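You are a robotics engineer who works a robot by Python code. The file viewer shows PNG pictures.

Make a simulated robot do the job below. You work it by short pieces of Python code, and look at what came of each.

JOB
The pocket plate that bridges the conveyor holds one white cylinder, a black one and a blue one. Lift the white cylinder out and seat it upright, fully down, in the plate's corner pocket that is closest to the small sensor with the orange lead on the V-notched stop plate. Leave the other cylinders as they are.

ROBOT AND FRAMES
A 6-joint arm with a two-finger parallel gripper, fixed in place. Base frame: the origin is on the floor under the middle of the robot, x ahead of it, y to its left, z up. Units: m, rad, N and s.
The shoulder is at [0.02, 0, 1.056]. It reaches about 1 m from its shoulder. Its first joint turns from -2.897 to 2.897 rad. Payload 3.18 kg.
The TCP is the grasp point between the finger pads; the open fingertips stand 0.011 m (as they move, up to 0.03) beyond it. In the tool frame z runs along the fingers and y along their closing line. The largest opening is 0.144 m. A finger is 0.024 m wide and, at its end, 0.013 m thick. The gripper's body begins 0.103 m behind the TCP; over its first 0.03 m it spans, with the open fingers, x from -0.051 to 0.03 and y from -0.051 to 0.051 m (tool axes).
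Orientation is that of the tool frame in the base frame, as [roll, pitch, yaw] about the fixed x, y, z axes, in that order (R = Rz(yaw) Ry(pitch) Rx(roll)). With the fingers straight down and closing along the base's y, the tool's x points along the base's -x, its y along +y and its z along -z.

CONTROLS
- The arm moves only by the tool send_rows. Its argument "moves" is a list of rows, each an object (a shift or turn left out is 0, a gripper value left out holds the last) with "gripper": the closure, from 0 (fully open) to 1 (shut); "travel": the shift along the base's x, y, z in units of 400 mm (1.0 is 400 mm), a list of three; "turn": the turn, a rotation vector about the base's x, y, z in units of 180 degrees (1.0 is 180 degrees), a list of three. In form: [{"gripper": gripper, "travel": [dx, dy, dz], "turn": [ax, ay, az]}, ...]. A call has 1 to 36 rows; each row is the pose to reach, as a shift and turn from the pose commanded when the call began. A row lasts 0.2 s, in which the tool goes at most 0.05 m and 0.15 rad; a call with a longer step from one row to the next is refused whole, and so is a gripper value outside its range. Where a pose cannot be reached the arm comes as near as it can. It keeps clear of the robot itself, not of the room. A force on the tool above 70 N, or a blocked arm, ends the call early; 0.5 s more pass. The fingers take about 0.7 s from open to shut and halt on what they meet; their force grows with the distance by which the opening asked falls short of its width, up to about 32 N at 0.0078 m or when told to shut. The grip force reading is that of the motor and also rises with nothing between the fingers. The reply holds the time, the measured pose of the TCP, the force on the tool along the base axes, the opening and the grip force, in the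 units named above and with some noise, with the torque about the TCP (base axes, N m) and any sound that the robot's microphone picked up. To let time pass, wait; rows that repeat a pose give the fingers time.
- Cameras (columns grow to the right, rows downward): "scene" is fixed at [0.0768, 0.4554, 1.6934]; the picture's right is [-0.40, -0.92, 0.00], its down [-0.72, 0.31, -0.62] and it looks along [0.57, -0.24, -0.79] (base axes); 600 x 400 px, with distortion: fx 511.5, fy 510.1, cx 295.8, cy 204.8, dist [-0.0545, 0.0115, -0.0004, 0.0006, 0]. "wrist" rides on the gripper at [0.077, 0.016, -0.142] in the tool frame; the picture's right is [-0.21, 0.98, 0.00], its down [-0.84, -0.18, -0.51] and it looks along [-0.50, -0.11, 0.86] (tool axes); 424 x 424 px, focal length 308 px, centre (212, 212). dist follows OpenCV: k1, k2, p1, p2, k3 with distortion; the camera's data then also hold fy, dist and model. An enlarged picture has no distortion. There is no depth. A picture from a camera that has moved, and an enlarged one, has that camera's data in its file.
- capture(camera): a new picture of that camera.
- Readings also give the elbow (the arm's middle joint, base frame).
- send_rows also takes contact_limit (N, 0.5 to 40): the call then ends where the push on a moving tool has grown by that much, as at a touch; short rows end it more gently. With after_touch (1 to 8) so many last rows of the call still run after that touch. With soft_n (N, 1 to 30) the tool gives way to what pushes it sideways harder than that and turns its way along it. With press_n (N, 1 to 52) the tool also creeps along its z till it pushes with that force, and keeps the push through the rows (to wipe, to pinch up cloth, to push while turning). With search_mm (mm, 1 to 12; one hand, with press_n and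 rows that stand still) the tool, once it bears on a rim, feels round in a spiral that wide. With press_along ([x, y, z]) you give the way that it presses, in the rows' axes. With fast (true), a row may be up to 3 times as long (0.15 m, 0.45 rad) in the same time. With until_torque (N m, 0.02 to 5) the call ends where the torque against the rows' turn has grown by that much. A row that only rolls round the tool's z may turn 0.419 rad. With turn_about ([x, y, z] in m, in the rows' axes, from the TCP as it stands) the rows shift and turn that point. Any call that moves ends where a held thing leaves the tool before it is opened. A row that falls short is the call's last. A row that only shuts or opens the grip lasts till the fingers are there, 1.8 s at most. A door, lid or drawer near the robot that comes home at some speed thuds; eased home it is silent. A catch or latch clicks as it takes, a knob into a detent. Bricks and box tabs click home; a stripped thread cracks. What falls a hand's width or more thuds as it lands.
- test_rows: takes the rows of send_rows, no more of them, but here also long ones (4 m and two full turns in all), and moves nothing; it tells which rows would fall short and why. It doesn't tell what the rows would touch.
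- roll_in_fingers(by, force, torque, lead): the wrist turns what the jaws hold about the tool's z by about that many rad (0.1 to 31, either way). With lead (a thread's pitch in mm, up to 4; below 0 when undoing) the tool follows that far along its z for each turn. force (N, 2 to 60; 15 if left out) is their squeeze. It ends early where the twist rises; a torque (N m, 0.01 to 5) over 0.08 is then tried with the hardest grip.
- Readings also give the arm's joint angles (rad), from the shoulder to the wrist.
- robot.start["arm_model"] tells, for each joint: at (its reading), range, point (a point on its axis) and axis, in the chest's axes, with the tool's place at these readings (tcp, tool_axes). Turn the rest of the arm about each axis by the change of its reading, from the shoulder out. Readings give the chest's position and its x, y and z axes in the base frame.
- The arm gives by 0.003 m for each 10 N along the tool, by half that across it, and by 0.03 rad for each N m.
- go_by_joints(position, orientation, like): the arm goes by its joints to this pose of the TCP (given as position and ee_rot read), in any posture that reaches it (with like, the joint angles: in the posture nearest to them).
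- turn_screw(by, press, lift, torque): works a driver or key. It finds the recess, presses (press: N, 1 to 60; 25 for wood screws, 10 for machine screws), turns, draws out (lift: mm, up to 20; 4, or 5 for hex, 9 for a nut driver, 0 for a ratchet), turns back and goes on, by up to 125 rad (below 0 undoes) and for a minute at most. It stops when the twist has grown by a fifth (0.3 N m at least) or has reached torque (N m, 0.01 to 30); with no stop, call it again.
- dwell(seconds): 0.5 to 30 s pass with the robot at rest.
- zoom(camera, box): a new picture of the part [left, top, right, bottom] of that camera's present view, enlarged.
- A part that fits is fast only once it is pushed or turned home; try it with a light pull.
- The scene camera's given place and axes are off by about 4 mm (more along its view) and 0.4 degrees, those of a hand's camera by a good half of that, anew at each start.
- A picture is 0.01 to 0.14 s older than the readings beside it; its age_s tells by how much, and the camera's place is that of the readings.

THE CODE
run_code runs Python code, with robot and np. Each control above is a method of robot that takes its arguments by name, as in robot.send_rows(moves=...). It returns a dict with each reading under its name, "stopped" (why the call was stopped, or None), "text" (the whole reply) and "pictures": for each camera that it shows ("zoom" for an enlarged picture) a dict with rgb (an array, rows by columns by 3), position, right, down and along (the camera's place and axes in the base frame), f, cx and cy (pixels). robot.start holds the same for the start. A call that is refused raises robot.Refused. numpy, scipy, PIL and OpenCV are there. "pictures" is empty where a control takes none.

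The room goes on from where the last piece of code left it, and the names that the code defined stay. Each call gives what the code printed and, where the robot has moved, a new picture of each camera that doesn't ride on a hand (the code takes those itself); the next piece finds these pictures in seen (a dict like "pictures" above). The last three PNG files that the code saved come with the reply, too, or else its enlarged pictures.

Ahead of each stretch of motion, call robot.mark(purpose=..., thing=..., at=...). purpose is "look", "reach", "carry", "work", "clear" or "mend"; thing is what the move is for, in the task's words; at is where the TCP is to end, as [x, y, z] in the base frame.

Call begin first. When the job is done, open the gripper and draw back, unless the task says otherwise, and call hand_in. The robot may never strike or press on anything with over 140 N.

Request:
begin()

```text
The code runs in /workdir/runs/start0.
clock: 0.0
position: [0.4378, 0.0339, 0.957]
ee_rot: [-3.141, 0.0, -3.14]
wrist_force: [-1.3, -0.1, -0.9]
ft_torque: [-0.02, -0.02, 0.03]
grip_width: 0.1437
gripper_force: 0.2
joint angles: [-0.08, 0.281, 0.0, 2.039, 0.0, 0.822, 0.08]
elbow: [0.1665, 0.0129, 1.4231]
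chest position: [-0.0003, -0.0006, 1.0566]
chest axes: [[1.0, 0.0, 0.0], [0.0, 1.0, 0.0], [0.0, 0.0, 1.0]]
at 0 s; pictures: scene
```

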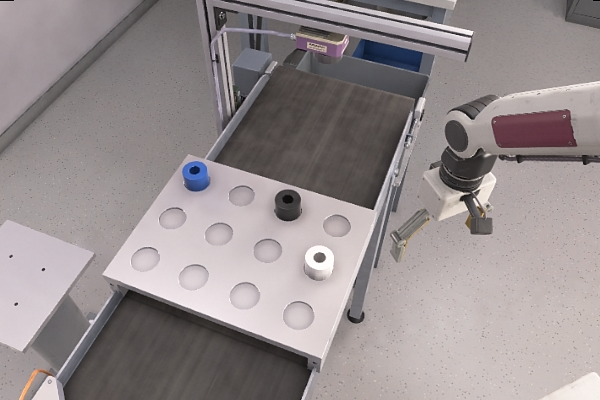

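```python
from PIL import Image
import json
s=robot.start
print({k:v for k,v in s.items() if k not in('pictures',)})
for k,p in s['pictures'].items():
    print(k,{a:b for a,b in p.items() if a!='rgb'})
r=robot.capture(camera='wrist')
w=r['pictures']['wrist']
print({a:b for a,b in w.items() if a!='rgb'})
Image.fromarray(w['rgb']).resize((848,848),Image.LANCZOS).save('w0.png')
Image.fromarray(s['pictures']['scene']['rgb']).resize((1500,1000),Image.LANCZOS).save('s0.png')
z=robot.zoom(camera='scene',box=[0,300,150,400])
Image.fromarray(z['pictures']['zoom']['rgb']).save('z0.png')
```

```text
{'stopped': None, 'text': 'clock: 0.0\nposition: [0.4378, 0.0339, 0.957]\nee_rot: [-3.141, 0.0, -3.14]\nwrist_force: [-1.3, -0.1, -0.9]\nft_torque: [-0.02, -0.02, 0.03]\ngrip_width: 0.1437\ngripper_force: 0.2\njoint angles: [-0.08, 0.281, 0.0, 2.039, 0.0, 0.822, 0.08]\nelbow: [0.1665, 0.0129, 1.4231]\nchest position: [-0.0003, -0.0006, 1.0566]\nchest axes: [[1.0, 0.0, 0.0], [0.0, 1.0, 0.0], [0.0, 0.0, 1.0]]', 'clock': 0.0, 'position': [0.4378, 0.0339, 0.957], 'ee_rot': [-3.141, 0.0, -3.14], 'wrist_force': [-1.3, -0.1, -0.9], 'ft_torque': [-0.02, -0.02, 0.03], 'grip_width': 0.1437, 'gripper_force': 0.2, 'joint angles': [-0.08, 0.281, 0.0, 2.039, 0.0, 0.822, 0.08], 'elbow': [0.1665, 0.0129, 1.4231], 'chest position': [-0.0003, -0.0006, 1.0566], 'chest axes': [[1.0, 0.0, 0.0], [0.0, 1.0, 0.0], [0.0, 0.0, 1.0]], 'arm_model': {'at': [-0.07994, 0.2817, 0.0, 2.03785, -0.00017, 0.82222, 0.07994], 'range': [[-2.86234, 2.86234], [-1.46608, 2.05949], [0.0, 0.0], [0.03491, 2.56563], [-2.86234, 2.86234], [-2.00713, 0.95993], [-3.00197, 3.00197]], 'point': [[0.02, 0.0, -0.1684], [0.02, 0.0, 0.0], [0.0527, 0.0026, 0.1134], [0.1657, 0.0117, 0.3673], [0.2703, 0.0201, 0.3221], [0.4374, 0.0334, 0.1663],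 [0.4374, 0.0334, 0.0963]], 'axis': [[0.0, 0.0, -1.0], [-0.0799, 0.9968, 0.0], [0.0, 0.0, 0.0], [-0.0799, 0.9968, 0.0], [0.7302, 0.0585, -0.6807], [-0.0799, 0.9968, -0.0001], [-0.0001, -0.0001, -1.0]], 'slides': [False, False, False, False, False, False, False], 'tcp': [0.4374, 0.0334, -0.0997], 'tool_axes': [[-1.0, -0.0001, 0.0001], [-0.0001, 1.0, -0.0001], [-0.0001, -0.0001, -1.0]]}}
scene {'position': array([0.0768, 0.4554, 1.6934]), 'right': array([-0.3974, -0.9176,  0.    ]), 'down': array([-0.7225,  0.3129, -0.6165]), 'along': array([ 0.5657, -0.245 , -0.7874]), 'f': 511.5, 'cx': 295.8, 'cy': 204.8, 'fy': 510.1, 'dist': array([-0.0545,  0.0115, -0.0004,  0.0006,  0.    ]), 'model': 'radial', 'age_s': 0.1}
wrist {'position': array([0.3611, 0.0513, 1.0983]), 'right': array([2.094e-01, 9.778e-01, 4.000e-04]), 'down': array([ 0.842 , -0.1805,  0.5084]), 'along': array([ 0.4972, -0.1061, -0.8612]), 'f': 308.0, 'cx': 212.0, 'cy': 212.0, 'age_s': 0.102}
{'position': array([0.3611, 0.0513, 1.0983]), 'right': array([2.094e-01, 9.778e-01, 4.000e-04]), 'down': array([ 0.842 , -0.1805,  0.5084]), 'along': array([ 0.4972, -0.1061, -0.8612]), 'f': 308.0, 'cx': 212.0, 'cy': 212.0, 'age_s': 0.102}
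at 0 s; pictures: w0.png, s0.png, z0.png
```

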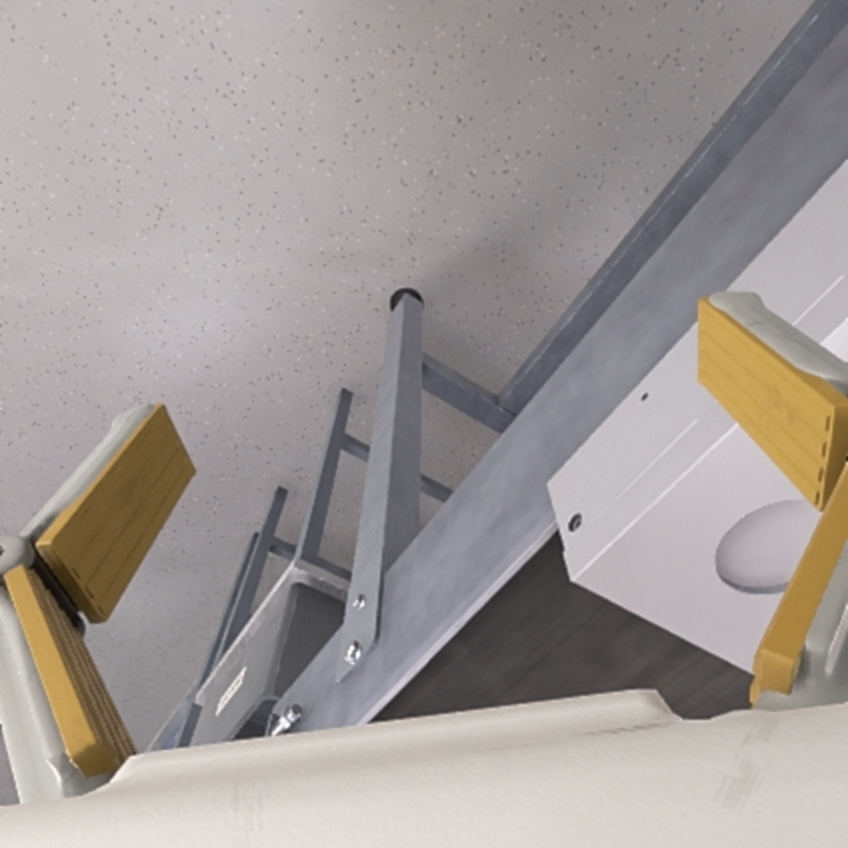

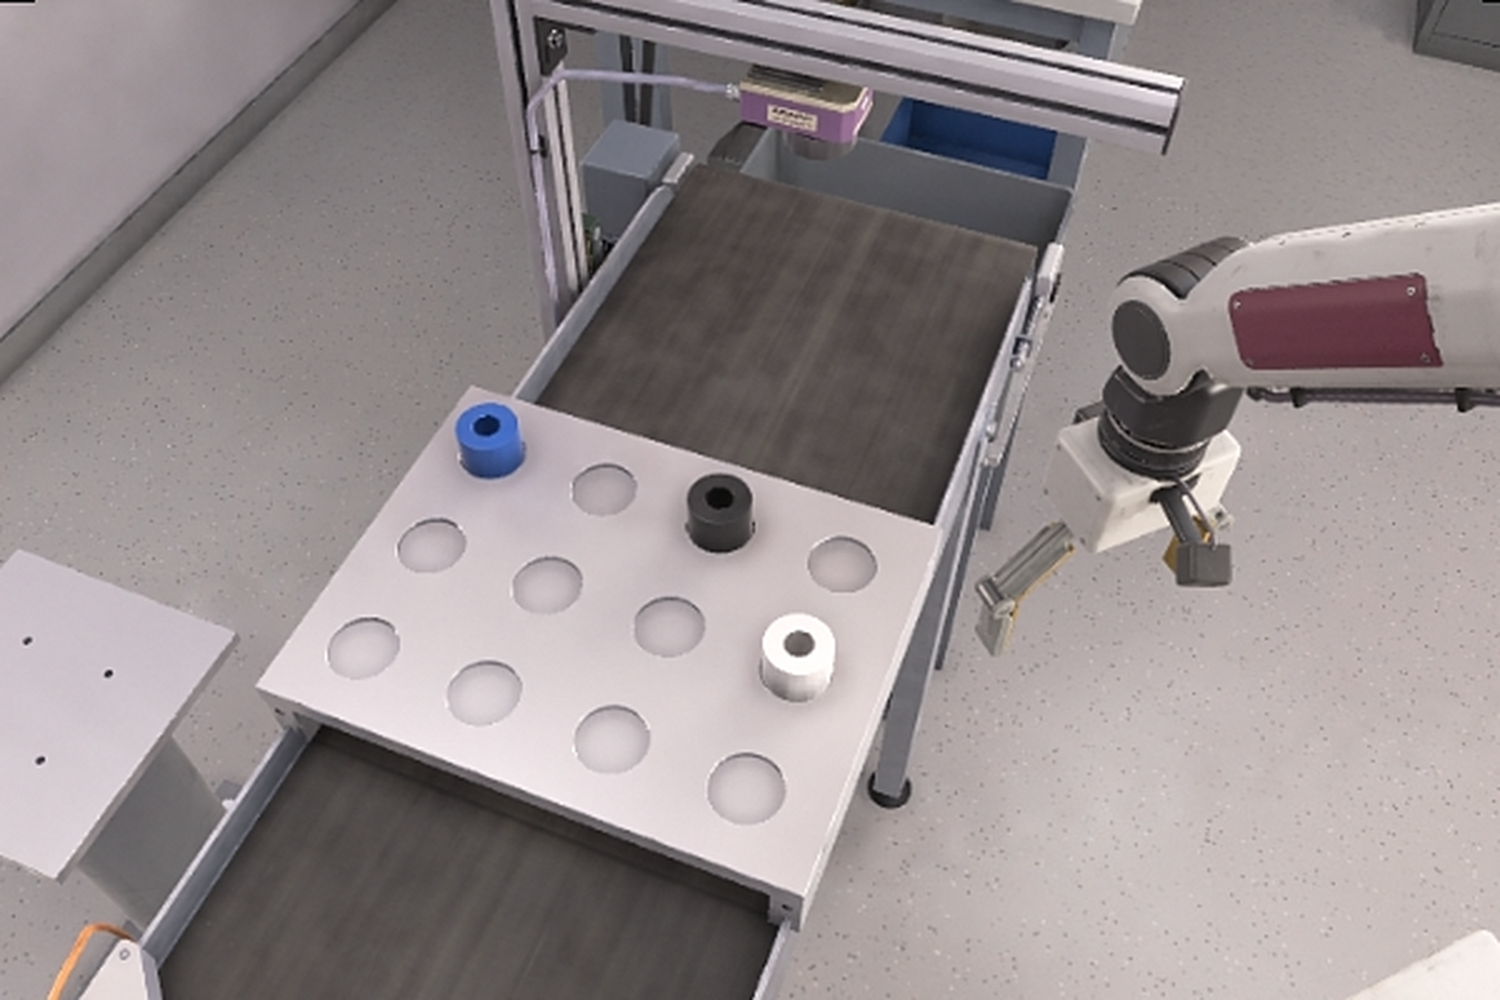

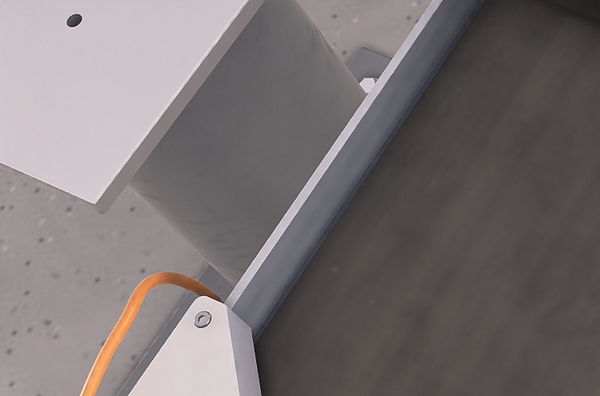

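```python
import cv2
S=s['pictures']['scene']
def ray(p,u,v):
    if 'dist' in p and p.get('dist') is not None:
        K=np.array([[p['f'],0,p['cx']],[0,p.get('fy',p['f']),p['cy']],[0,0,1]])
        x,y=cv2.undistortPoints(np.array([[[u,v]]],float),K,np.array(p['dist']))[0,0]
    else:
        x=(u-p['cx'])/p['f'];y=(v-p['cy'])/p.get('fy',p['f'])
    d=x*np.array(p['right'])+y*np.array(p['down'])+np.array(p['along'])
    return np.array(p['position']),d/np.linalg.norm(d)
def onz(p,u,v,z):
    o,d=ray(p,u,v);return o+d*(z-o[2])/d[2]
def tri(rs):
    A=np.zeros((3,3));b=np.zeros(3)
    for o,d in rs:
        M=np.eye(3)-np.outer(d,d);A+=M;b+=M@o
    X=np.linalg.solve(A,b)
    return X,[np.linalg.norm(np.cross(X-o,d)) for o,d in rs]
def proj(p,X):
    X=np.atleast_2d(X)-np.array(p['position'])
    c=np.stack([X@np.array(p['right']),X@np.array(p['down']),X@np.array(p['along'])],1)
    x=c[:,0]/c[:,2];y=c[:,1]/c[:,2]
    if p.get('dist') is not None:
        k1,k2,p1,p2,k3=p['dist'];r2=x*x+y*y;g=1+k1*r2+k2*r2**2+k3*r2**3
        x,y=x*g+2*p1*x*y+p2*(r2+2*x*x),y*g+p1*(r2+2*y*y)+2*p2*x*y
    return np.stack([p['cx']+p['f']*x,p['cy']+p.get('fy',p['f'])*y],1)
print(tri([ray(S,937/2.5,527/2.5),ray(w,575/2,582/2)]))
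print(tri([ray(S,842/2.5,563/2.5),ray(w,775/2,546/2)]))
Z={}
for n,b in dict(plate=[90,140,390,380],white=[280,230,370,290],corner=[100,225,190,285]).items():
    Z[n]=robot.zoom(camera='scene',box=b)['pictures']['zoom']
    print(n,Z[n]['rgb'].shape,{a:b for a,b in Z[n].items() if a!='rgb'})
    im=Image.fromarray(Z[n]['rgb']);im.resize((im.width*2,im.height*2),Image.LANCZOS).save(f'z_{n}.png')
```

```text
(array([0.56972679, 0.07432845, 0.90075904]), [np.float64(0.0015104601861701881), np.float64(0.0015104601861701812)])
(array([0.56627059, 0.15843697, 0.90213322]), [np.float64(0.002284267924334217), np.float64(0.0022842679243340667)])
plate (396, 600, 3) {'position': array([0.0768, 0.4554, 1.6934]), 'right': array([-0.3974, -0.9176,  0.    ]), 'down': array([-0.7225,  0.3129, -0.6165]), 'along': array([ 0.5657, -0.245 , -0.7874]), 'f': 829.1, 'cx': 392.5, 'cy': 106.2, 'age_s': 0.1}
white (396, 600, 3) {'position': array([0.0768, 0.4554, 1.6934]), 'right': array([-0.3974, -0.9176,  0.    ]), 'down': array([-0.7225,  0.3129, -0.6165]), 'along': array([ 0.5657, -0.245 , -0.7874]), 'f': 3351.5, 'cx': 108.2, 'cy': -165.7, 'age_s': 0.1}
corner (396, 600, 3) {'position': array([0.0768, 0.4554, 1.6934]), 'right': array([-0.3974, -0.9176,  0.    ]), 'down': array([-0.7225,  0.3129, -0.6165]), 'along': array([ 0.5657, -0.245 , -0.7874]), 'f': 3323.5, 'cx': 1287.3, 'cy': -132.4, 'age_s': 0.1}
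at 0 s; pictures: z_plate.png, z_white.png, z_corner.png
```

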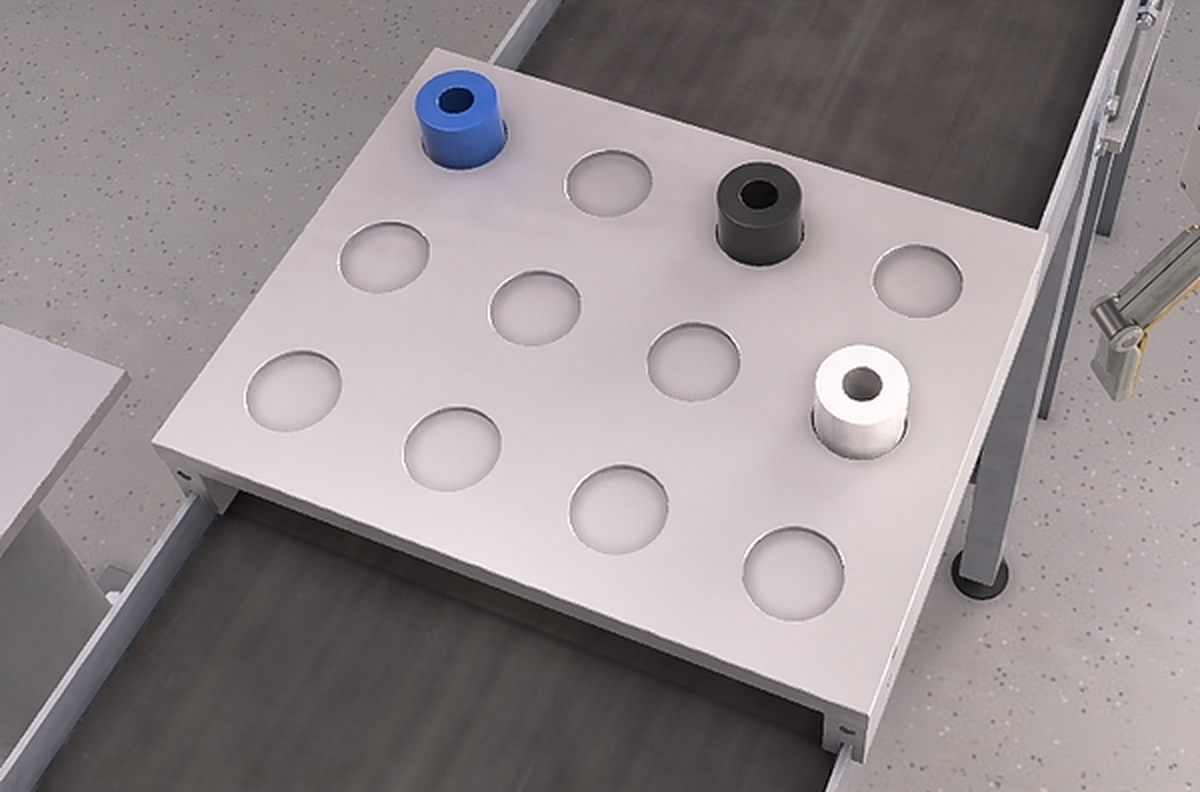

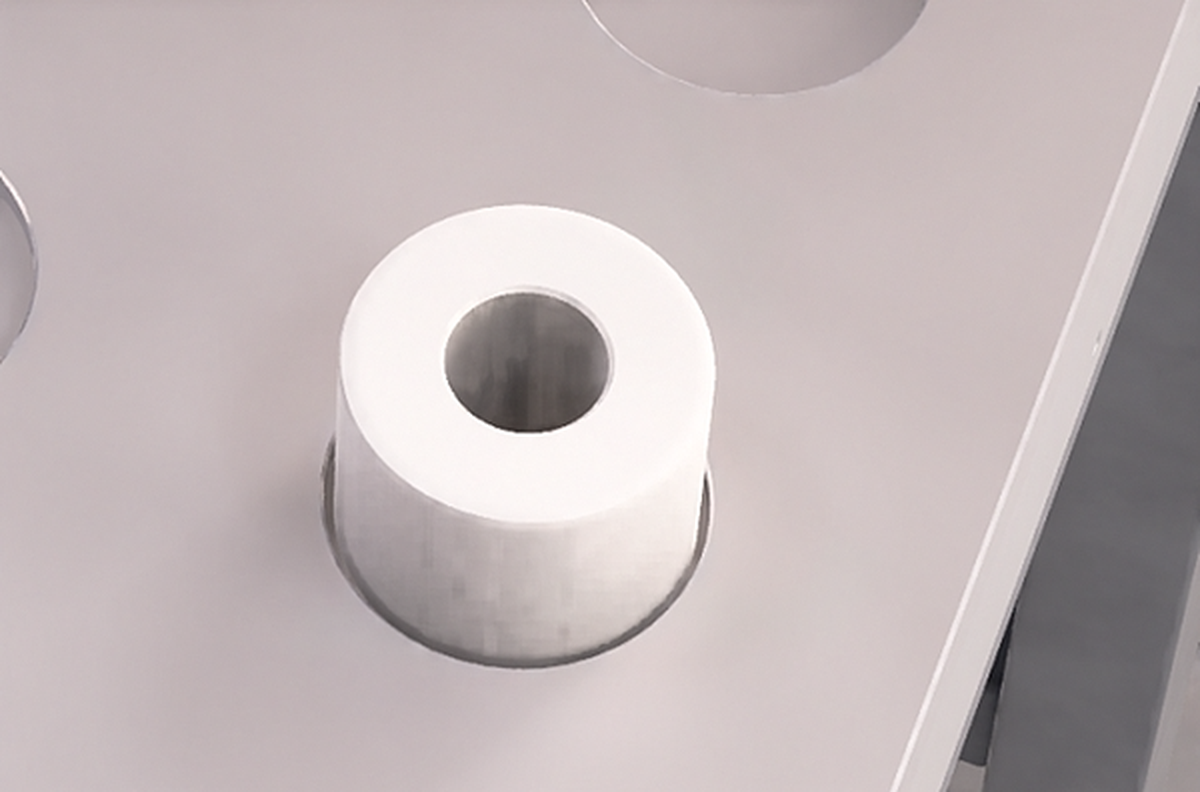

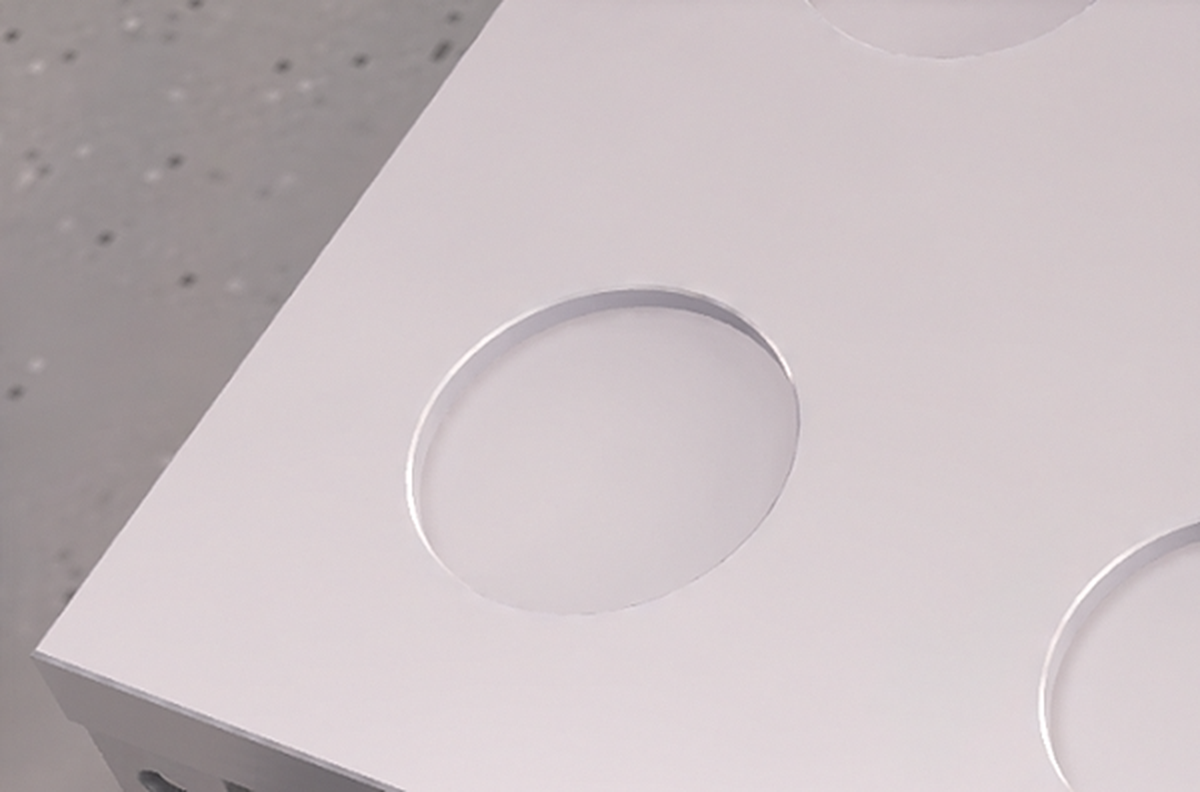

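```python
zp=0.901
P=Z['plate']
pk={'blue':(464,135),'a2':(608,182),'black':(760,230),'a4':(917,280),'b1':(384,257),'b2':(535,307),'b3':(693,361),'white':(860,418),'c1':(293,390),'c2':(452,448),'c3':(618,508),'c4':(793,573),
'k1':(436,47),'k2':(1046,234),'k3':(867,715),'k4':(152,441)}
for k,(u,v) in pk.items(): print(k,onz(P,(u-.5)/2,(v-.5)/2,zp).round(4))
for z in (0.86,0.88,0.9): print('stop end',onz(S,50,381,z))
def topview(p,z,x0,x1,y0,y1,res):
    xs=np.arange(x1,x0,-res);ys=np.arange(y1,y0,-res)
    X,Y=np.meshgrid(xs,ys,indexing='ij')
    uv=proj(p,np.stack([X.ravel(),Y.ravel(),np.full(X.size,z)],1)).astype(np.float32)
    return cv2.remap(p['rgb'],uv[:,0].reshape(X.shape),uv[:,1].reshape(X.shape),cv2.INTER_CUBIC)
t=topview(S,zp,-0.1,1.1,-0.2,1.0,0.00125)
t=np.ascontiguousarray(t)
for g in np.arange(-0.1,1.11,0.1):
    r_=int((1.1-g)/0.00125);cv2.line(t,(0,r_),(20,r_),(255,255,0));cv2.putText(t,f'x{g:.1f}',(22,r_),0,0.4,(255,255,0))
for g in np.arange(-0.2,1.01,0.1):
    c_=int((1.0-g)/0.00125);cv2.line(t,(c_,0),(c_,20),(255,255,0));cv2.putText(t,f'y{g:.1f}',(c_,32),0,0.4,(255,255,0))
Image.fromarray(t).save('top.png')
z=robot.zoom(camera='scene',box=[480,320,600,400])
Image.fromarray(z['pictures']['zoom']['rgb']).save('z1.png')
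z=robot.zoom(camera='scene',box=[370,140,550,280])
Image.fromarray(z['pictures']['zoom']['rgb']).resize((1200,792)).save('z2.png')
```

```text
blue [0.7838 0.3699 0.901 ]
a2 [0.7117 0.2995 0.901 ]
black [0.6402 0.2281 0.901 ]
a4 [0.5693 0.1578 0.901 ]
b1 [0.7104 0.4411 0.901 ]
b2 [0.6402 0.37   0.901 ]
b3 [0.569  0.2994 0.901 ]
white [0.4975 0.2283 0.901 ]
c1 [0.6401 0.512  0.901 ]
c2 [0.5688 0.4408 0.901 ]
c3 [0.4984 0.3701 0.901 ]
c4 [0.4269 0.2995 0.901 ]
k1 [0.8649 0.3649 0.901 ]
k2 [0.5691 0.0716 0.901 ]
k3 [0.3431 0.2965 0.901 ]
k4 [0.6384 0.5904 0.901 ]
stop end [0.49651023 0.71674336 0.86      ]
stop end [0.48643799 0.71047162 0.88      ]
stop end [0.47636575 0.70419988 0.9       ]
at 0 s; pictures: top.png, z1.png, z2.png
```

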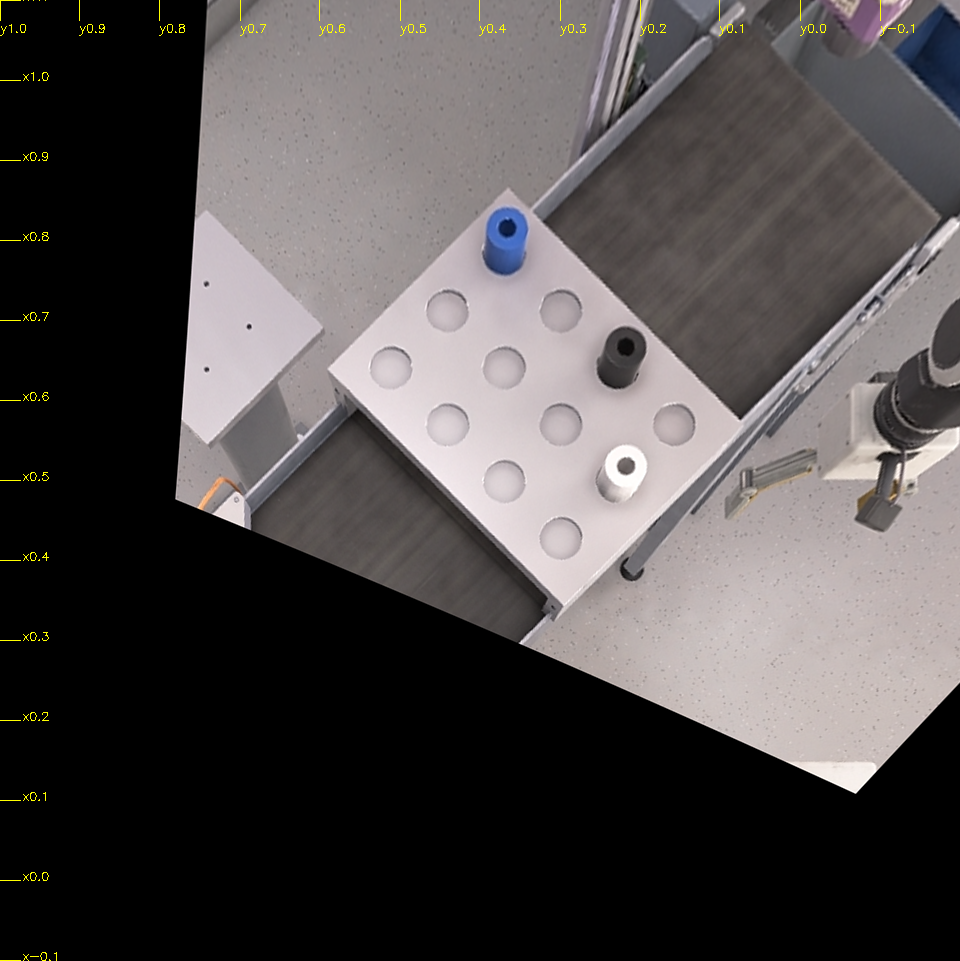

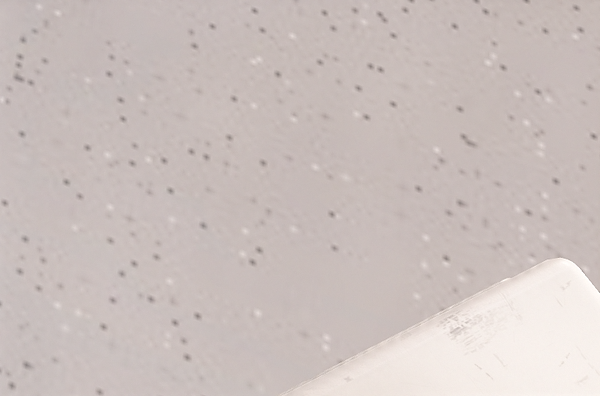

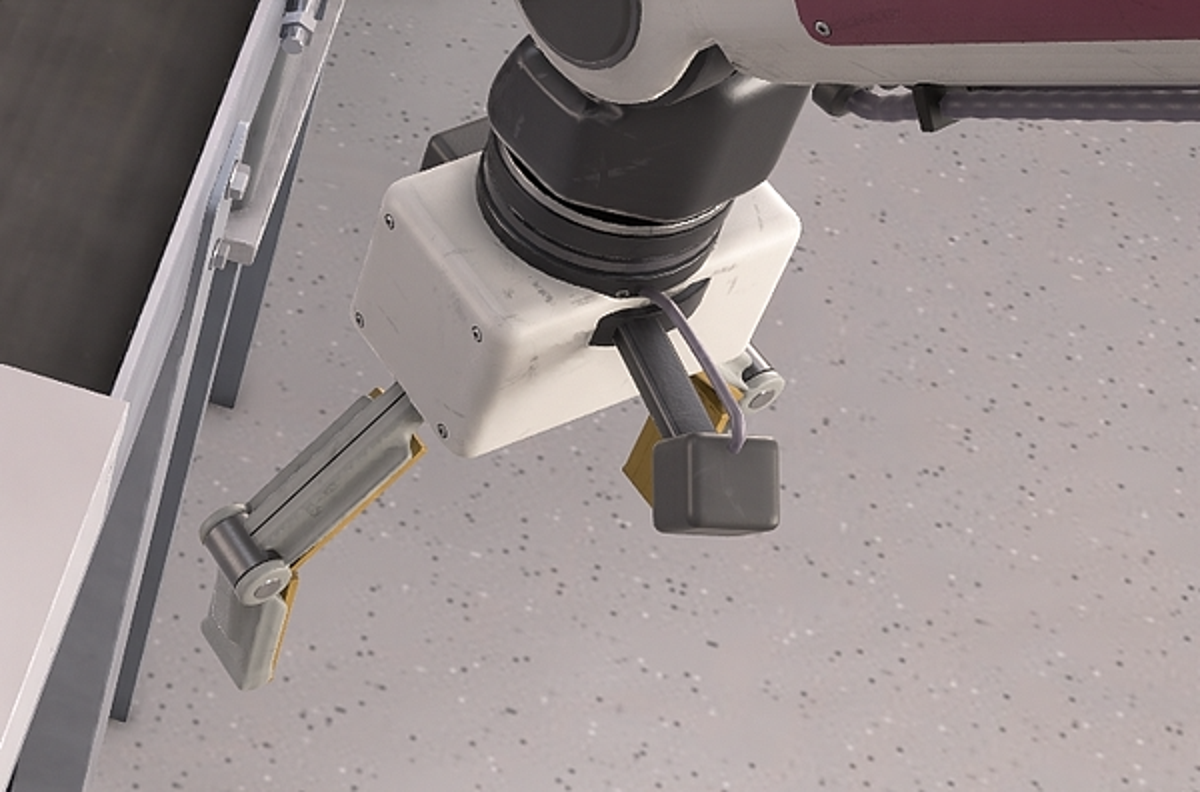

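```python
from scipy.spatial.transform import Rotation as Rot, Slerp
from scipy.optimize import least_squares
W=Z['white']
def circ(p,pts,z):
    Q=np.array([onz(p,u,v,z)[:2] for u,v in pts])
    f=lambda c:np.linalg.norm(Q-c[:2],axis=1)-c[2]
    o=least_squares(f,[*Q.mean(0),0.025]);return o.x,np.abs(o.fun).max()
h=lambda L:[((u-.5)/2,(v-.5)/2) for u,v in L]
print('pocket',circ(W,h([(321,490),(714,505),(520,669),(360,596),(655,615),(332,437)]),zp))
print('c1',circ(Z['corner'],h([(405,480),(640,284),(800,415),(580,614),(470,354),(770,335)]),zp))
for z in (0.93,0.935,0.94,0.945): print(z,circ(W,h([(340,360),(525,205),(716,370),(530,523)]),z))
am=s['arm_model'];ch=np.array(s['chest position'])
def fk(q,allp=False):
    R=np.eye(3);t=np.zeros(3);pts=[]
    for i in range(7):
        a=np.array(am['axis'][i]);p=np.array(am['point'][i])
        pts.append(R@p+t+ch)
        if np.linalg.norm(a)<.5: continue
        Ri=Rot.from_rotvec(a/np.linalg.norm(a)*(q[i]-am['at'][i])).as_matrix()
        t=t+R@(p-Ri@p);R=R@Ri
    T=R@np.array(am['tcp'])+t+ch;Rt=R@np.array(am['tool_axes']).T
    return (T,Rt,pts) if allp else (T,Rt)
def ik(T,R,q0):
    idx=[0,1,3,4,5,6]
    def f(x):
        q=np.zeros(7);q[idx]=x;t,r=fk(q)
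        return np.r_[t-T,0.3*Rot.from_matrix(r@R.T).as_rotvec()]
    o=least_squares(f,np.array(q0)[idx]);q=np.zeros(7);q[idx]=o.x
    return q,np.linalg.norm(o.fun)
R0=np.diag([-1.,1,-1])
def ori(yaw,tilt): return Rot.from_euler('z',yaw,degrees=True).as_matrix()@Rot.from_euler('y',-tilt,degrees=True).as_matrix()@R0
q0=np.array(s['joint angles'])
np.set_printoptions(precision=4,suppress=True,linewidth=160)
for yaw in (40,55,70,80):
  for tilt in (0,25,30,35):
    out=[]
    for T in ([0.4975,0.228,0.937],[0.64,0.512,0.937],[0.64,0.512,0.98]):
        q,e=ik(np.array(T),ori(yaw,tilt),q0);out.append(f'{q[[0,1,3,4,5,6]].round(2)} {e:.3f}')
    print(yaw,tilt,*out)
```

```text
pocket (array([0.49805771, 0.22831476, 0.02678363]), np.float64(0.0005495494832233015))
c1 (array([0.63972054, 0.51154321, 0.02704046]), np.float64(0.00036963995801077634))
0.93 (array([0.50076708, 0.22642928, 0.02507028]), np.float64(7.503879653214529e-05))
0.935 (array([0.49799025, 0.22792896, 0.02490608]), np.float64(7.454731907336268e-05))
0.94 (array([0.49521341, 0.22942864, 0.02474188]), np.float64(7.405584160495582e-05))
0.945 (array([0.49243658, 0.23092831, 0.02457768]), np.float64(7.356436416540782e-05))
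40 0 [-0.45  0.55  1.67 -0.    0.93 -0.25] 0.000 [-0.69  1.29  0.21 -0.    1.5  -0.01] 0.063 [-0.69  1.23  0.21 -0.    1.54 -0.01] 0.070
40 25 [-0.38  0.36  2.08  0.45  0.31 -0.72] 0.000 [-0.69  1.03  0.8   0.    0.88 -0.01] 0.000 [-0.69  1.01  0.71  0.    0.99 -0.01] 0.000
40 30 [-0.36  0.35  2.15  0.86  0.22 -1.14] 0.000 [-0.69  0.96  0.98  0.01  0.68 -0.01] 0.000 [-0.69  0.92  0.92  0.01  0.78 -0.01] 0.000
40 35 [-0.35  0.34  2.22  1.57  0.2  -1.86] 0.000 [-0.69  0.91  1.12  0.01  0.5  -0.02] 0.000 [-0.69  0.86  1.07  0.01  0.59 -0.02] 0.000
55 0 [-0.45  0.55  1.67 -0.    0.93 -0.51] 0.000 [-0.69  1.29  0.21 -0.    1.5  -0.27] 0.063 [-0.69  1.23  0.21 -0.    1.54 -0.27] 0.070
55 25 [-0.32  0.39  2.03  0.64  0.44 -1.18] 0.000 [-0.65  1.05  0.75  0.16  0.93 -0.38] 0.000 [-0.65  1.04  0.65  0.15  1.04 -0.36] 0.000
55 30 [-0.29  0.38  2.1   0.94  0.4  -1.5 ] 0.000 [-0.64  0.98  0.94  0.24  0.74 -0.46] 0.000 [-0.64  0.95  0.87  0.21  0.83 -0.43] 0.000
55 35 [-0.26  0.37  2.16  1.28  0.4  -1.86] 0.000 [-0.63  0.93  1.08  0.35  0.58 -0.57] 0.000 [-0.63  0.89  1.03  0.31  0.66 -0.52] 0.000
70 0 [-0.45  0.55  1.67 -0.    0.93 -0.78] 0.000 [-0.69  1.29  0.21 -0.    1.5  -0.53] 0.063 [-0.69  1.23  0.21 -0.    1.54 -0.53] 0.070
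70 25 [-0.27  0.43  1.96  0.67  0.59 -1.48] 0.000 [-0.61  1.13  0.6   0.28  1.07 -0.7 ] 0.000 [-0.61  1.14  0.45  0.26  1.2  -0.66] 0.000
70 30 [-0.24  0.43  2.01  0.87  0.58 -1.7 ] 0.000 [-0.59  1.04  0.8   0.39  0.9  -0.81] 0.000 [-0.59  1.02  0.72  0.36  0.99 -0.76] 0.000
70 35 [-0.2   0.43  2.06  1.08  0.59 -1.93] 0.000 [-0.58  0.99  0.95  0.52  0.76 -0.95] 0.000 [-0.58  0.96  0.89  0.48  0.85 -0.88] 0.000
80 0 [-0.45  0.55  1.67 -0.    0.93 -0.95] 0.000 [-0.69  1.29  0.21 -0.    1.5  -0.71] 0.063 [-0.69  1.23  0.21 -0.    1.54 -0.71] 0.070
80 25 [-0.25  0.46  1.9   0.65  0.69 -1.63] 0.000 [-0.59  1.26  0.32  0.33  1.27 -0.86] 0.000 [-0.59  1.25  0.21  0.32  1.37 -0.82] 0.005
80 30 [-0.21  0.47  1.94  0.81  0.69 -1.81] 0.000 [-0.57  1.12  0.64  0.44  1.05 -0.98] 0.000 [-0.57  1.12  0.52  0.41  1.16 -0.93] 0.000
80 35 [-0.17  0.47  1.97  0.96  0.72 -1.98] 0.000 [-0.55  1.06  0.8   0.57  0.93 -1.11] 0.000 [-0.55  1.04  0.73  0.53  1.01 -1.05] 0.000
at 0 s; pictures: none, as the robot has not moved
```

```python
Rs=Rot.from_euler('xyz',s['ee_rot']).as_matrix();Ts=np.array(s['position'])
camT={k:Rs.T@(np.array(w[k])-(Ts if k=='position' else 0)) for k in('position','right','down','along')}
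def wcam(T,R):
    d={k:R@v for k,v in camT.items()};d['position']=d['position']+T;d.update(f=308.,cx=212.,cy=212.);return d
G=np.array([0.498,0.228,0.937])
pts=np.array([[0.486,0.71,.88],[0.40,0.68,.89],[0.33,0.60,.89],[0.26,0.52,.89],[0.22,0.44,.88],[0.498,0.228,0.935],[0.64,0.512,.9],[.427,.2995,.9]])
for yaw in (60,70,80):
  for back in (0.09,0.13):
    R=ori(yaw,30);T=G-back*R[:,2]
    print(yaw,back,T,ik(T,R,q0)[0].round(2));print('   ',proj(wcam(T,R),pts).round(0).tolist())
```

```text
60 0.09 [0.4755 0.189  1.0149] [-0.19  0.2   0.    2.08  0.7   0.63 -1.39]
    [[374.0, 238.0], [424.0, 221.0], [469.0, 185.0], [540.0, 130.0], [601.0, 51.0], [210.0, 146.0], [254.0, 250.0], [320.0, 113.0]]
60 0.13 [0.4655 0.1717 1.0496] [-0.15  0.12  0.    2.06  0.64  0.72 -1.34]
    [[365.0, 227.0], [410.0, 209.0], [450.0, 174.0], [510.0, 121.0], [557.0, 48.0], [210.0, 131.0], [251.0, 237.0], [308.0, 104.0]]
70 0.09 [0.4826 0.1857 1.0149] [-0.15  0.26  0.    2.    0.7   0.75 -1.56]
    [[332.0, 252.0], [377.0, 239.0], [419.0, 210.0], [482.0, 167.0], [536.0, 106.0], [210.0, 146.0], [222.0, 255.0], [311.0, 128.0]]
70 0.13 [0.4758 0.1669 1.0496] [-0.1   0.19  0.    1.97  0.65  0.84 -1.52]
    [[325.0, 240.0], [367.0, 227.0], [406.0, 198.0], [460.0, 156.0], [504.0, 99.0], [210.0, 131.0], [221.0, 241.0], [301.0, 117.0]]
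80 0.09 [0.4902 0.1837 1.0149] [-0.12  0.32  0.    1.9   0.67  0.88 -1.71]
    [[292.0, 262.0], [334.0, 253.0], [375.0, 228.0], [432.0, 194.0], [481.0, 146.0], [210.0, 146.0], [190.0, 258.0], [301.0, 141.0]]
80 0.13 [0.4867 0.164  1.0496] [-0.08  0.26  0.    1.87  0.63  0.97 -1.67]
    [[288.0, 251.0], [328.0, 241.0], [365.0, 216.0], [416.0, 183.0], [458.0, 137.0], [210.0, 131.0], [191.0, 244.0], [291.0, 129.0]]
at 0 s; pictures: none, as the robot has not moved
```

```python
for z in (1.1,1.2,1.3): print('beam end',onz(S,470,45,z),'post',onz(S,215,5,z))
print('post foot',onz(S,225,125,0.82))
Tc=Ts.copy();Rc=R0.copy()
def rows_for(poses):
    rows=[]
    for T,R,g in poses:
        d={'travel':((np.array(T)-Tc)/0.4).tolist(),'turn':(Rot.from_matrix(R@Rc.T).as_rotvec()/np.pi).tolist()}
        if g is not None:d['gripper']=float(g)
        rows.append(d)
    return rows
def check(poses,q):
    pT,pR=Tc,Rc
    for T,R,g in poses:
        q,e=ik(np.array(T),R,q)
        print(np.array(T),f'step {np.linalg.norm(T-pT):.3f} {Rot.from_matrix(R@pR.T).magnitude():.3f}',q.round(2),f'{e:.4f}',g);pT,pR=T,R
def send(poses,**kw):
    global Tc,Rc
    r=robot.send_rows(moves=rows_for(poses),**kw)
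    if r['stopped'] is None: Tc=np.array(poses[-1][0]).copy();Rc=poses[-1][1].copy()
    print(r['text']);return r
def ease(n,a=0.25):
    t=np.arange(1,n+1)/n;v=1/(1-a)
    return np.where(t<a,v*t*t/(2*a),np.where(t>1-a,1-v*(1-t)**2/(2*a),v*(t-a/2)))
def bez(Ps,t):
    Ps=[np.array(p,float) for p in Ps]
    while len(Ps)>1: Ps=[a*(1-t)+b*t for a,b in zip(Ps,Ps[1:])]
    return Ps[0]
R1=ori(80,30);T1=G-0.09*R1[:,2]
path1=[(bez([Tc,[0.46,0.09,1.02],T1],t),ori(80*t,30*(1-(1-t)**1.6)),None) for t in ease(15,0.2)]
check(path1,q0)
print(robot.test_rows(moves=rows_for(path1))['text'])
```

```text
beam end [ 0.7358 -0.2057  1.1   ] post [1.0752 0.2128 1.1   ]
beam end [ 0.6247 -0.0943  1.2   ] post [0.9069 0.2537 1.2   ]
beam end [0.5137 0.0171 1.3   ] post [0.7387 0.2946 1.3   ]
post foot [1.0051 0.2446 0.82  ]
[0.4384 0.0355 0.9587] step 0.002 0.023 [-0.09  0.28  0.    2.04 -0.    0.81  0.07] 0.0000 None
[0.4403 0.0402 0.9638] step 0.007 0.067 [-0.1   0.25  0.    2.06 -0.    0.79  0.02] 0.0000 None
[0.4435 0.0485 0.9717] step 0.012 0.111 [-0.11  0.22  0.    2.08  0.01  0.74 -0.07] 0.0000 None
[0.4474 0.0589 0.9803] step 0.014 0.132 [-0.12  0.19  0.    2.1   0.04  0.69 -0.2 ] 0.0000 None
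[0.4514 0.0698 0.988 ] step 0.014 0.130 [-0.12  0.16  0.    2.12  0.1   0.65 -0.36] 0.0000 None
[0.4556 0.0813 0.9947] step 0.014 0.129 [-0.12  0.15  0.    2.13  0.19  0.62 -0.54] 0.0000 None
[0.4598 0.0932 1.0005] step 0.014 0.127 [-0.11  0.14  0.    2.14  0.29  0.6  -0.74] 0.0000 None
[0.4642 0.1057 1.0053] step 0.014 0.125 [-0.11  0.14  0.    2.13  0.4   0.61 -0.95] 0.0000 None
[0.4687 0.1187 1.0092] step 0.014 0.123 [-0.1   0.16  0.    2.11  0.5   0.63 -1.15] 0.0000 None
[0.4733 0.1322 1.0121] step 0.015 0.122 [-0.09  0.18  0.    2.08  0.58  0.67 -1.32] 0.0000 None
[0.478  0.1463 1.0141] step 0.015 0.120 [-0.09  0.21  0.    2.04  0.64  0.72 -1.47] 0.0000 None
[0.4828 0.1608 1.0151] step 0.015 0.119 [-0.1   0.25  0.    2.    0.67  0.78 -1.58] 0.0000 None
[0.4869 0.1734 1.0153] step 0.013 0.098 [-0.11  0.29  0.    1.95  0.68  0.83 -1.66] 0.0000 None
[0.4893 0.1811 1.0151] step 0.008 0.058 [-0.11  0.31  0.    1.91  0.67  0.87 -1.69] 0.0000 None
[0.4902 0.1837 1.0149] step 0.003 0.019 [-0.12  0.32  0.    1.9   0.67  0.88 -1.71] 0.0000 None
every row is in reach
at 0 s; pictures: scene
```

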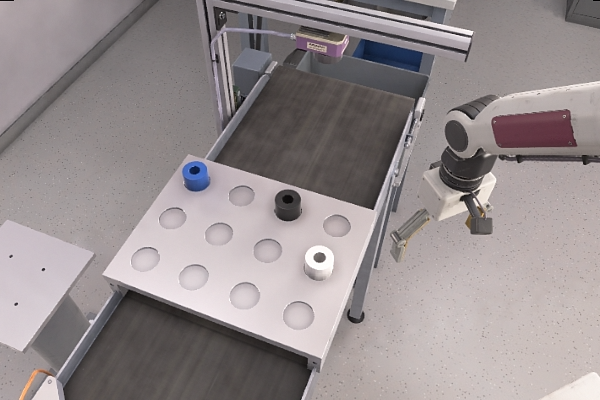

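```python
robot.mark(purpose='reach',thing='white cylinder',at=T1.round(4).tolist())
r=send(path1)
r=robot.capture(camera='wrist');w1=r['pictures']['wrist'];print(r['text'])
Image.fromarray(w1['rgb']).resize((1060,1060),Image.LANCZOS).save('w1.png')
```

```text
clock: 3.6
position: [0.4904, 0.1817, 1.0133]
ee_rot: [-3.139, 0.523, -1.741]
wrist_force: [0.5, 0.1, -0.5]
ft_torque: [0.02, -0.03, 0.01]
grip_width: 0.1437
gripper_force: 0.0
joint angles: [-0.115, 0.318, 0.0, 1.908, 0.672, 0.874, -1.712]
elbow: [0.1806, 0.0164, 1.4163]
joints allow a turn about the tool's z of: [4.712, -1.222]
chest position: [-0.0003, -0.0006, 1.0566]
chest axes: [[1.0, 0.0, 0.0], [0.0, 1.0, 0.0], [0.0, 0.0, 1.0]]
taken
at 4 s; pictures: scene, w1.png
```

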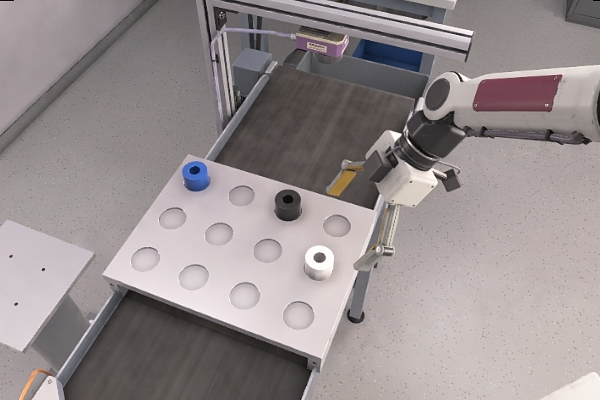

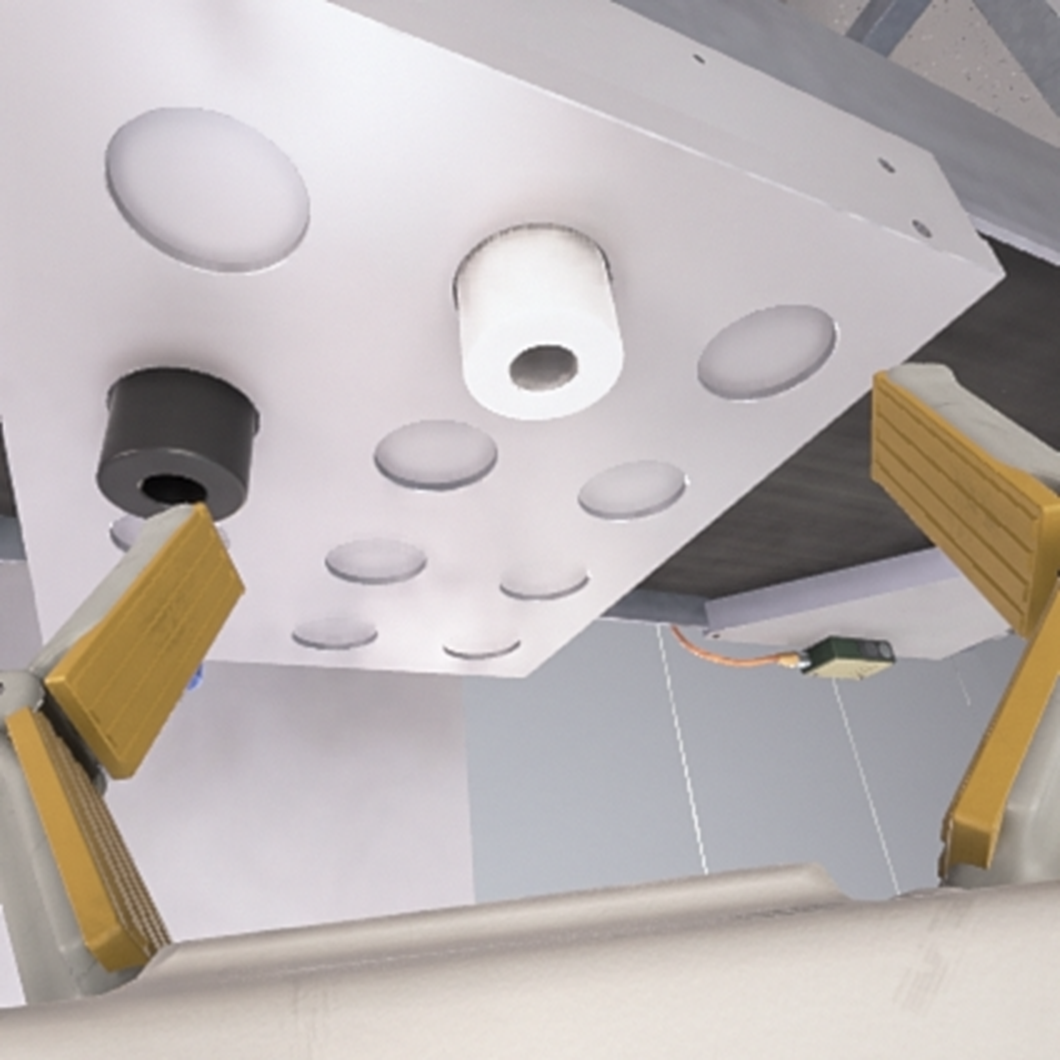

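```python
print({a:b for a,b in w1.items() if a!='rgb'})
for n,b in dict(sens=[254,180,424,350],wcyl=[160,75,270,185]).items():
    Z[n]=robot.zoom(camera='wrist',box=b)['pictures']['zoom']
    print(n,Z[n]['rgb'].shape,{a:b for a,b in Z[n].items() if a!='rgb'})
    im=Image.fromarray(Z[n]['rgb']);im.resize((im.width*2,im.height*2),Image.LANCZOS).save(f'z_{n}.png')
print('screw',tri([ray(S,50,381),ray(w1,714/2.5,634/2.5)]))
for z in (0.87,0.88,0.89,0.9,0.91):
    X=onz(w1,848/2.5,660/2.5,z);print(z,X,[np.linalg.norm(X[:2]-c).round(3) for c in ([.64,.512],[.427,.2995],[.784,.37],[.569,.158])])
```

```text
{'position': array([0.4515, 0.0493, 1.0985]), 'right': array([-0.9327,  0.346 ,  0.1019]), 'down': array([0.2574, 0.4407, 0.86  ]), 'along': array([ 0.2526,  0.8283, -0.5   ]), 'f': 308.0, 'cx': 212.0, 'cy': 212.0, 'age_s': 0.098}
sens (424, 424, 3) {'position': array([0.4515, 0.0493, 1.0985]), 'right': array([-0.9327,  0.346 ,  0.1019]), 'down': array([0.2574, 0.4407, 0.86  ]), 'along': array([ 0.2526,  0.8283, -0.5   ]), 'f': 768.2, 'cx': -104.8, 'cy': 79.8, 'age_s': 0.098}
wcyl (424, 424, 3) {'position': array([0.4515, 0.0493, 1.0985]), 'right': array([-0.9327,  0.346 ,  0.1019]), 'down': array([0.2574, 0.4407, 0.86  ]), 'along': array([ 0.2526,  0.8283, -0.5   ]), 'f': 1187.3, 'cx': 200.4, 'cy': 528.1, 'age_s': 0.098}
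screw (array([0.498 , 0.7187, 0.8518]), [np.float64(0.0023667245914801263), np.float64(0.0023667245914801172)])
0.87 [0.3864 0.8133 0.87  ] [np.float64(0.394), np.float64(0.515), np.float64(0.596), np.float64(0.68)]
0.88 [0.3892 0.7799 0.88  ] [np.float64(0.367), np.float64(0.482), np.float64(0.569), np.float64(0.647)]
0.89 [0.3921 0.7464 0.89  ] [np.float64(0.341), np.float64(0.448), np.float64(0.543), np.float64(0.614)]
0.9 [0.3949 0.713  0.9   ] [np.float64(0.317), np.float64(0.415), np.float64(0.519), np.float64(0.582)]
0.91 [0.3978 0.6796 0.91  ] [np.float64(0.295), np.float64(0.381), np.float64(0.495), np.float64(0.549)]
at 4 s; pictures: z_sens.png, z_wcyl.png
```

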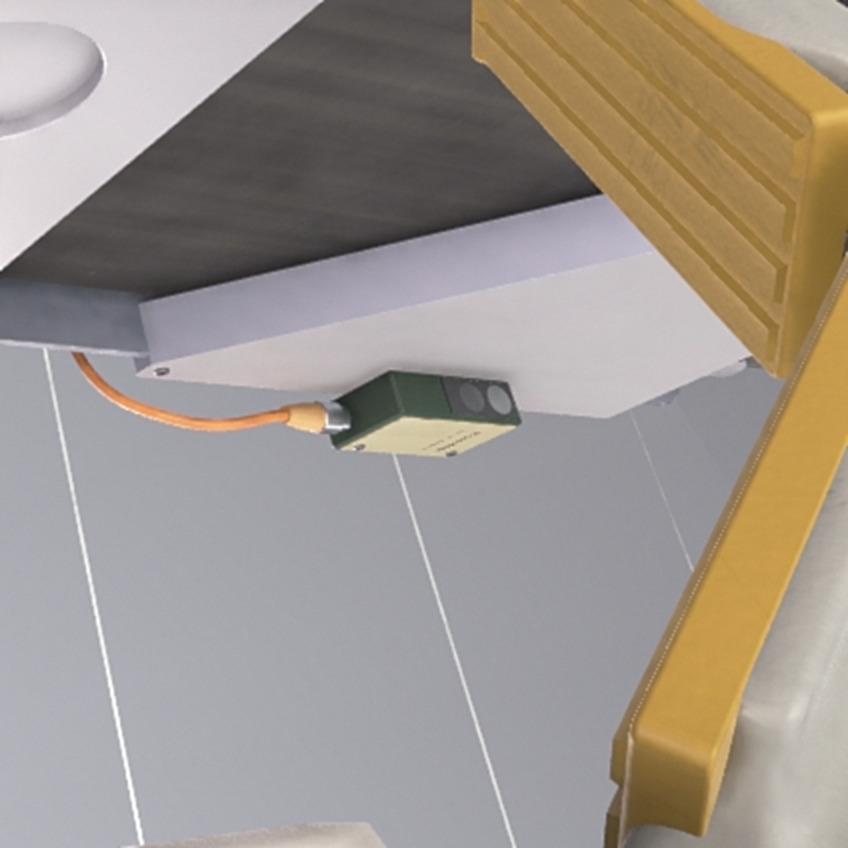

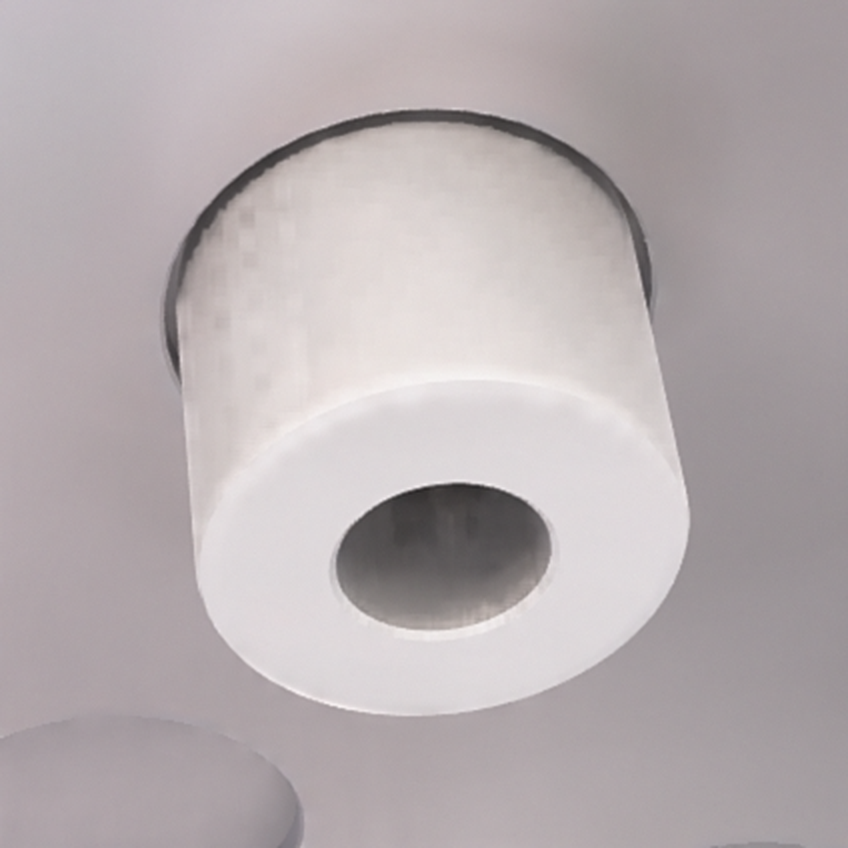

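```python
from scipy.ndimage import map_coordinates, gaussian_filter
e1=np.array([1,1])/2**.5;e2=np.array([-1,1])/2**.5
idx={'a4':(0,-1),'a2':(2,-1),'b3':(1,0),'b2':(2,0),'b1':(3,0),'c4':(0,1),'c3':(1,1),'c2':(2,1),'c1':(3,1)}
def zoom_at(cam,p,X,half):
    u,v=proj(p,X)[0];Wd,H=(600,400) if cam=='scene' else (424,424)
    hx=half*Wd/H
    l=int(np.clip(u-hx,0,Wd-2*hx));t=int(np.clip(v-half,0,H-2*half))
    return robot.zoom(camera=cam,box=[l,t,int(l+2*hx),int(t+2*half)])['pictures']['zoom']
ZS={};ZW={}
for k,(i,j) in idx.items():
    X=np.r_[np.array([.498,.2283])+.1003*(i*e1+j*e2),zp]
    ZS[k]=zoom_at('scene',S,X,33)
    if k!='a2': ZW[k]=zoom_at('wrist',w1,X,55 if k=='a4' else 38)
def sheet(D,z):
    T=[]
    for k,p in D.items():
        i,j=idx[k];c=np.array([.498,.2283])+.1003*(i*e1+j*e2)
        t=np.ascontiguousarray(topview(p,z,c[0]-.04,c[0]+.04,c[1]-.04,c[1]+.04,.00025)[:320,:320])
        cv2.drawMarker(t,(160,160),(255,0,0));cv2.putText(t,k,(5,15),0,.5,(255,0,0))
        for a in np.arange(0,6.28,.2618): cv2.circle(t,(int(160+108*np.cos(a)),int(160+108*np.sin(a))),1,(255,0,0))
        T.append(t)
    while len(T)%3:T.append(T[0]*0)
    return np.vstack([np.hstack(T[i:i+3]) for i in range(0,len(T),3)])
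Image.fromarray(sheet(ZS,zp)).save('shS.png');Image.fromarray(sheet(ZW,zp)).save('shW.png')
```

```text
at 4 s; pictures: shS.png, shW.png
```

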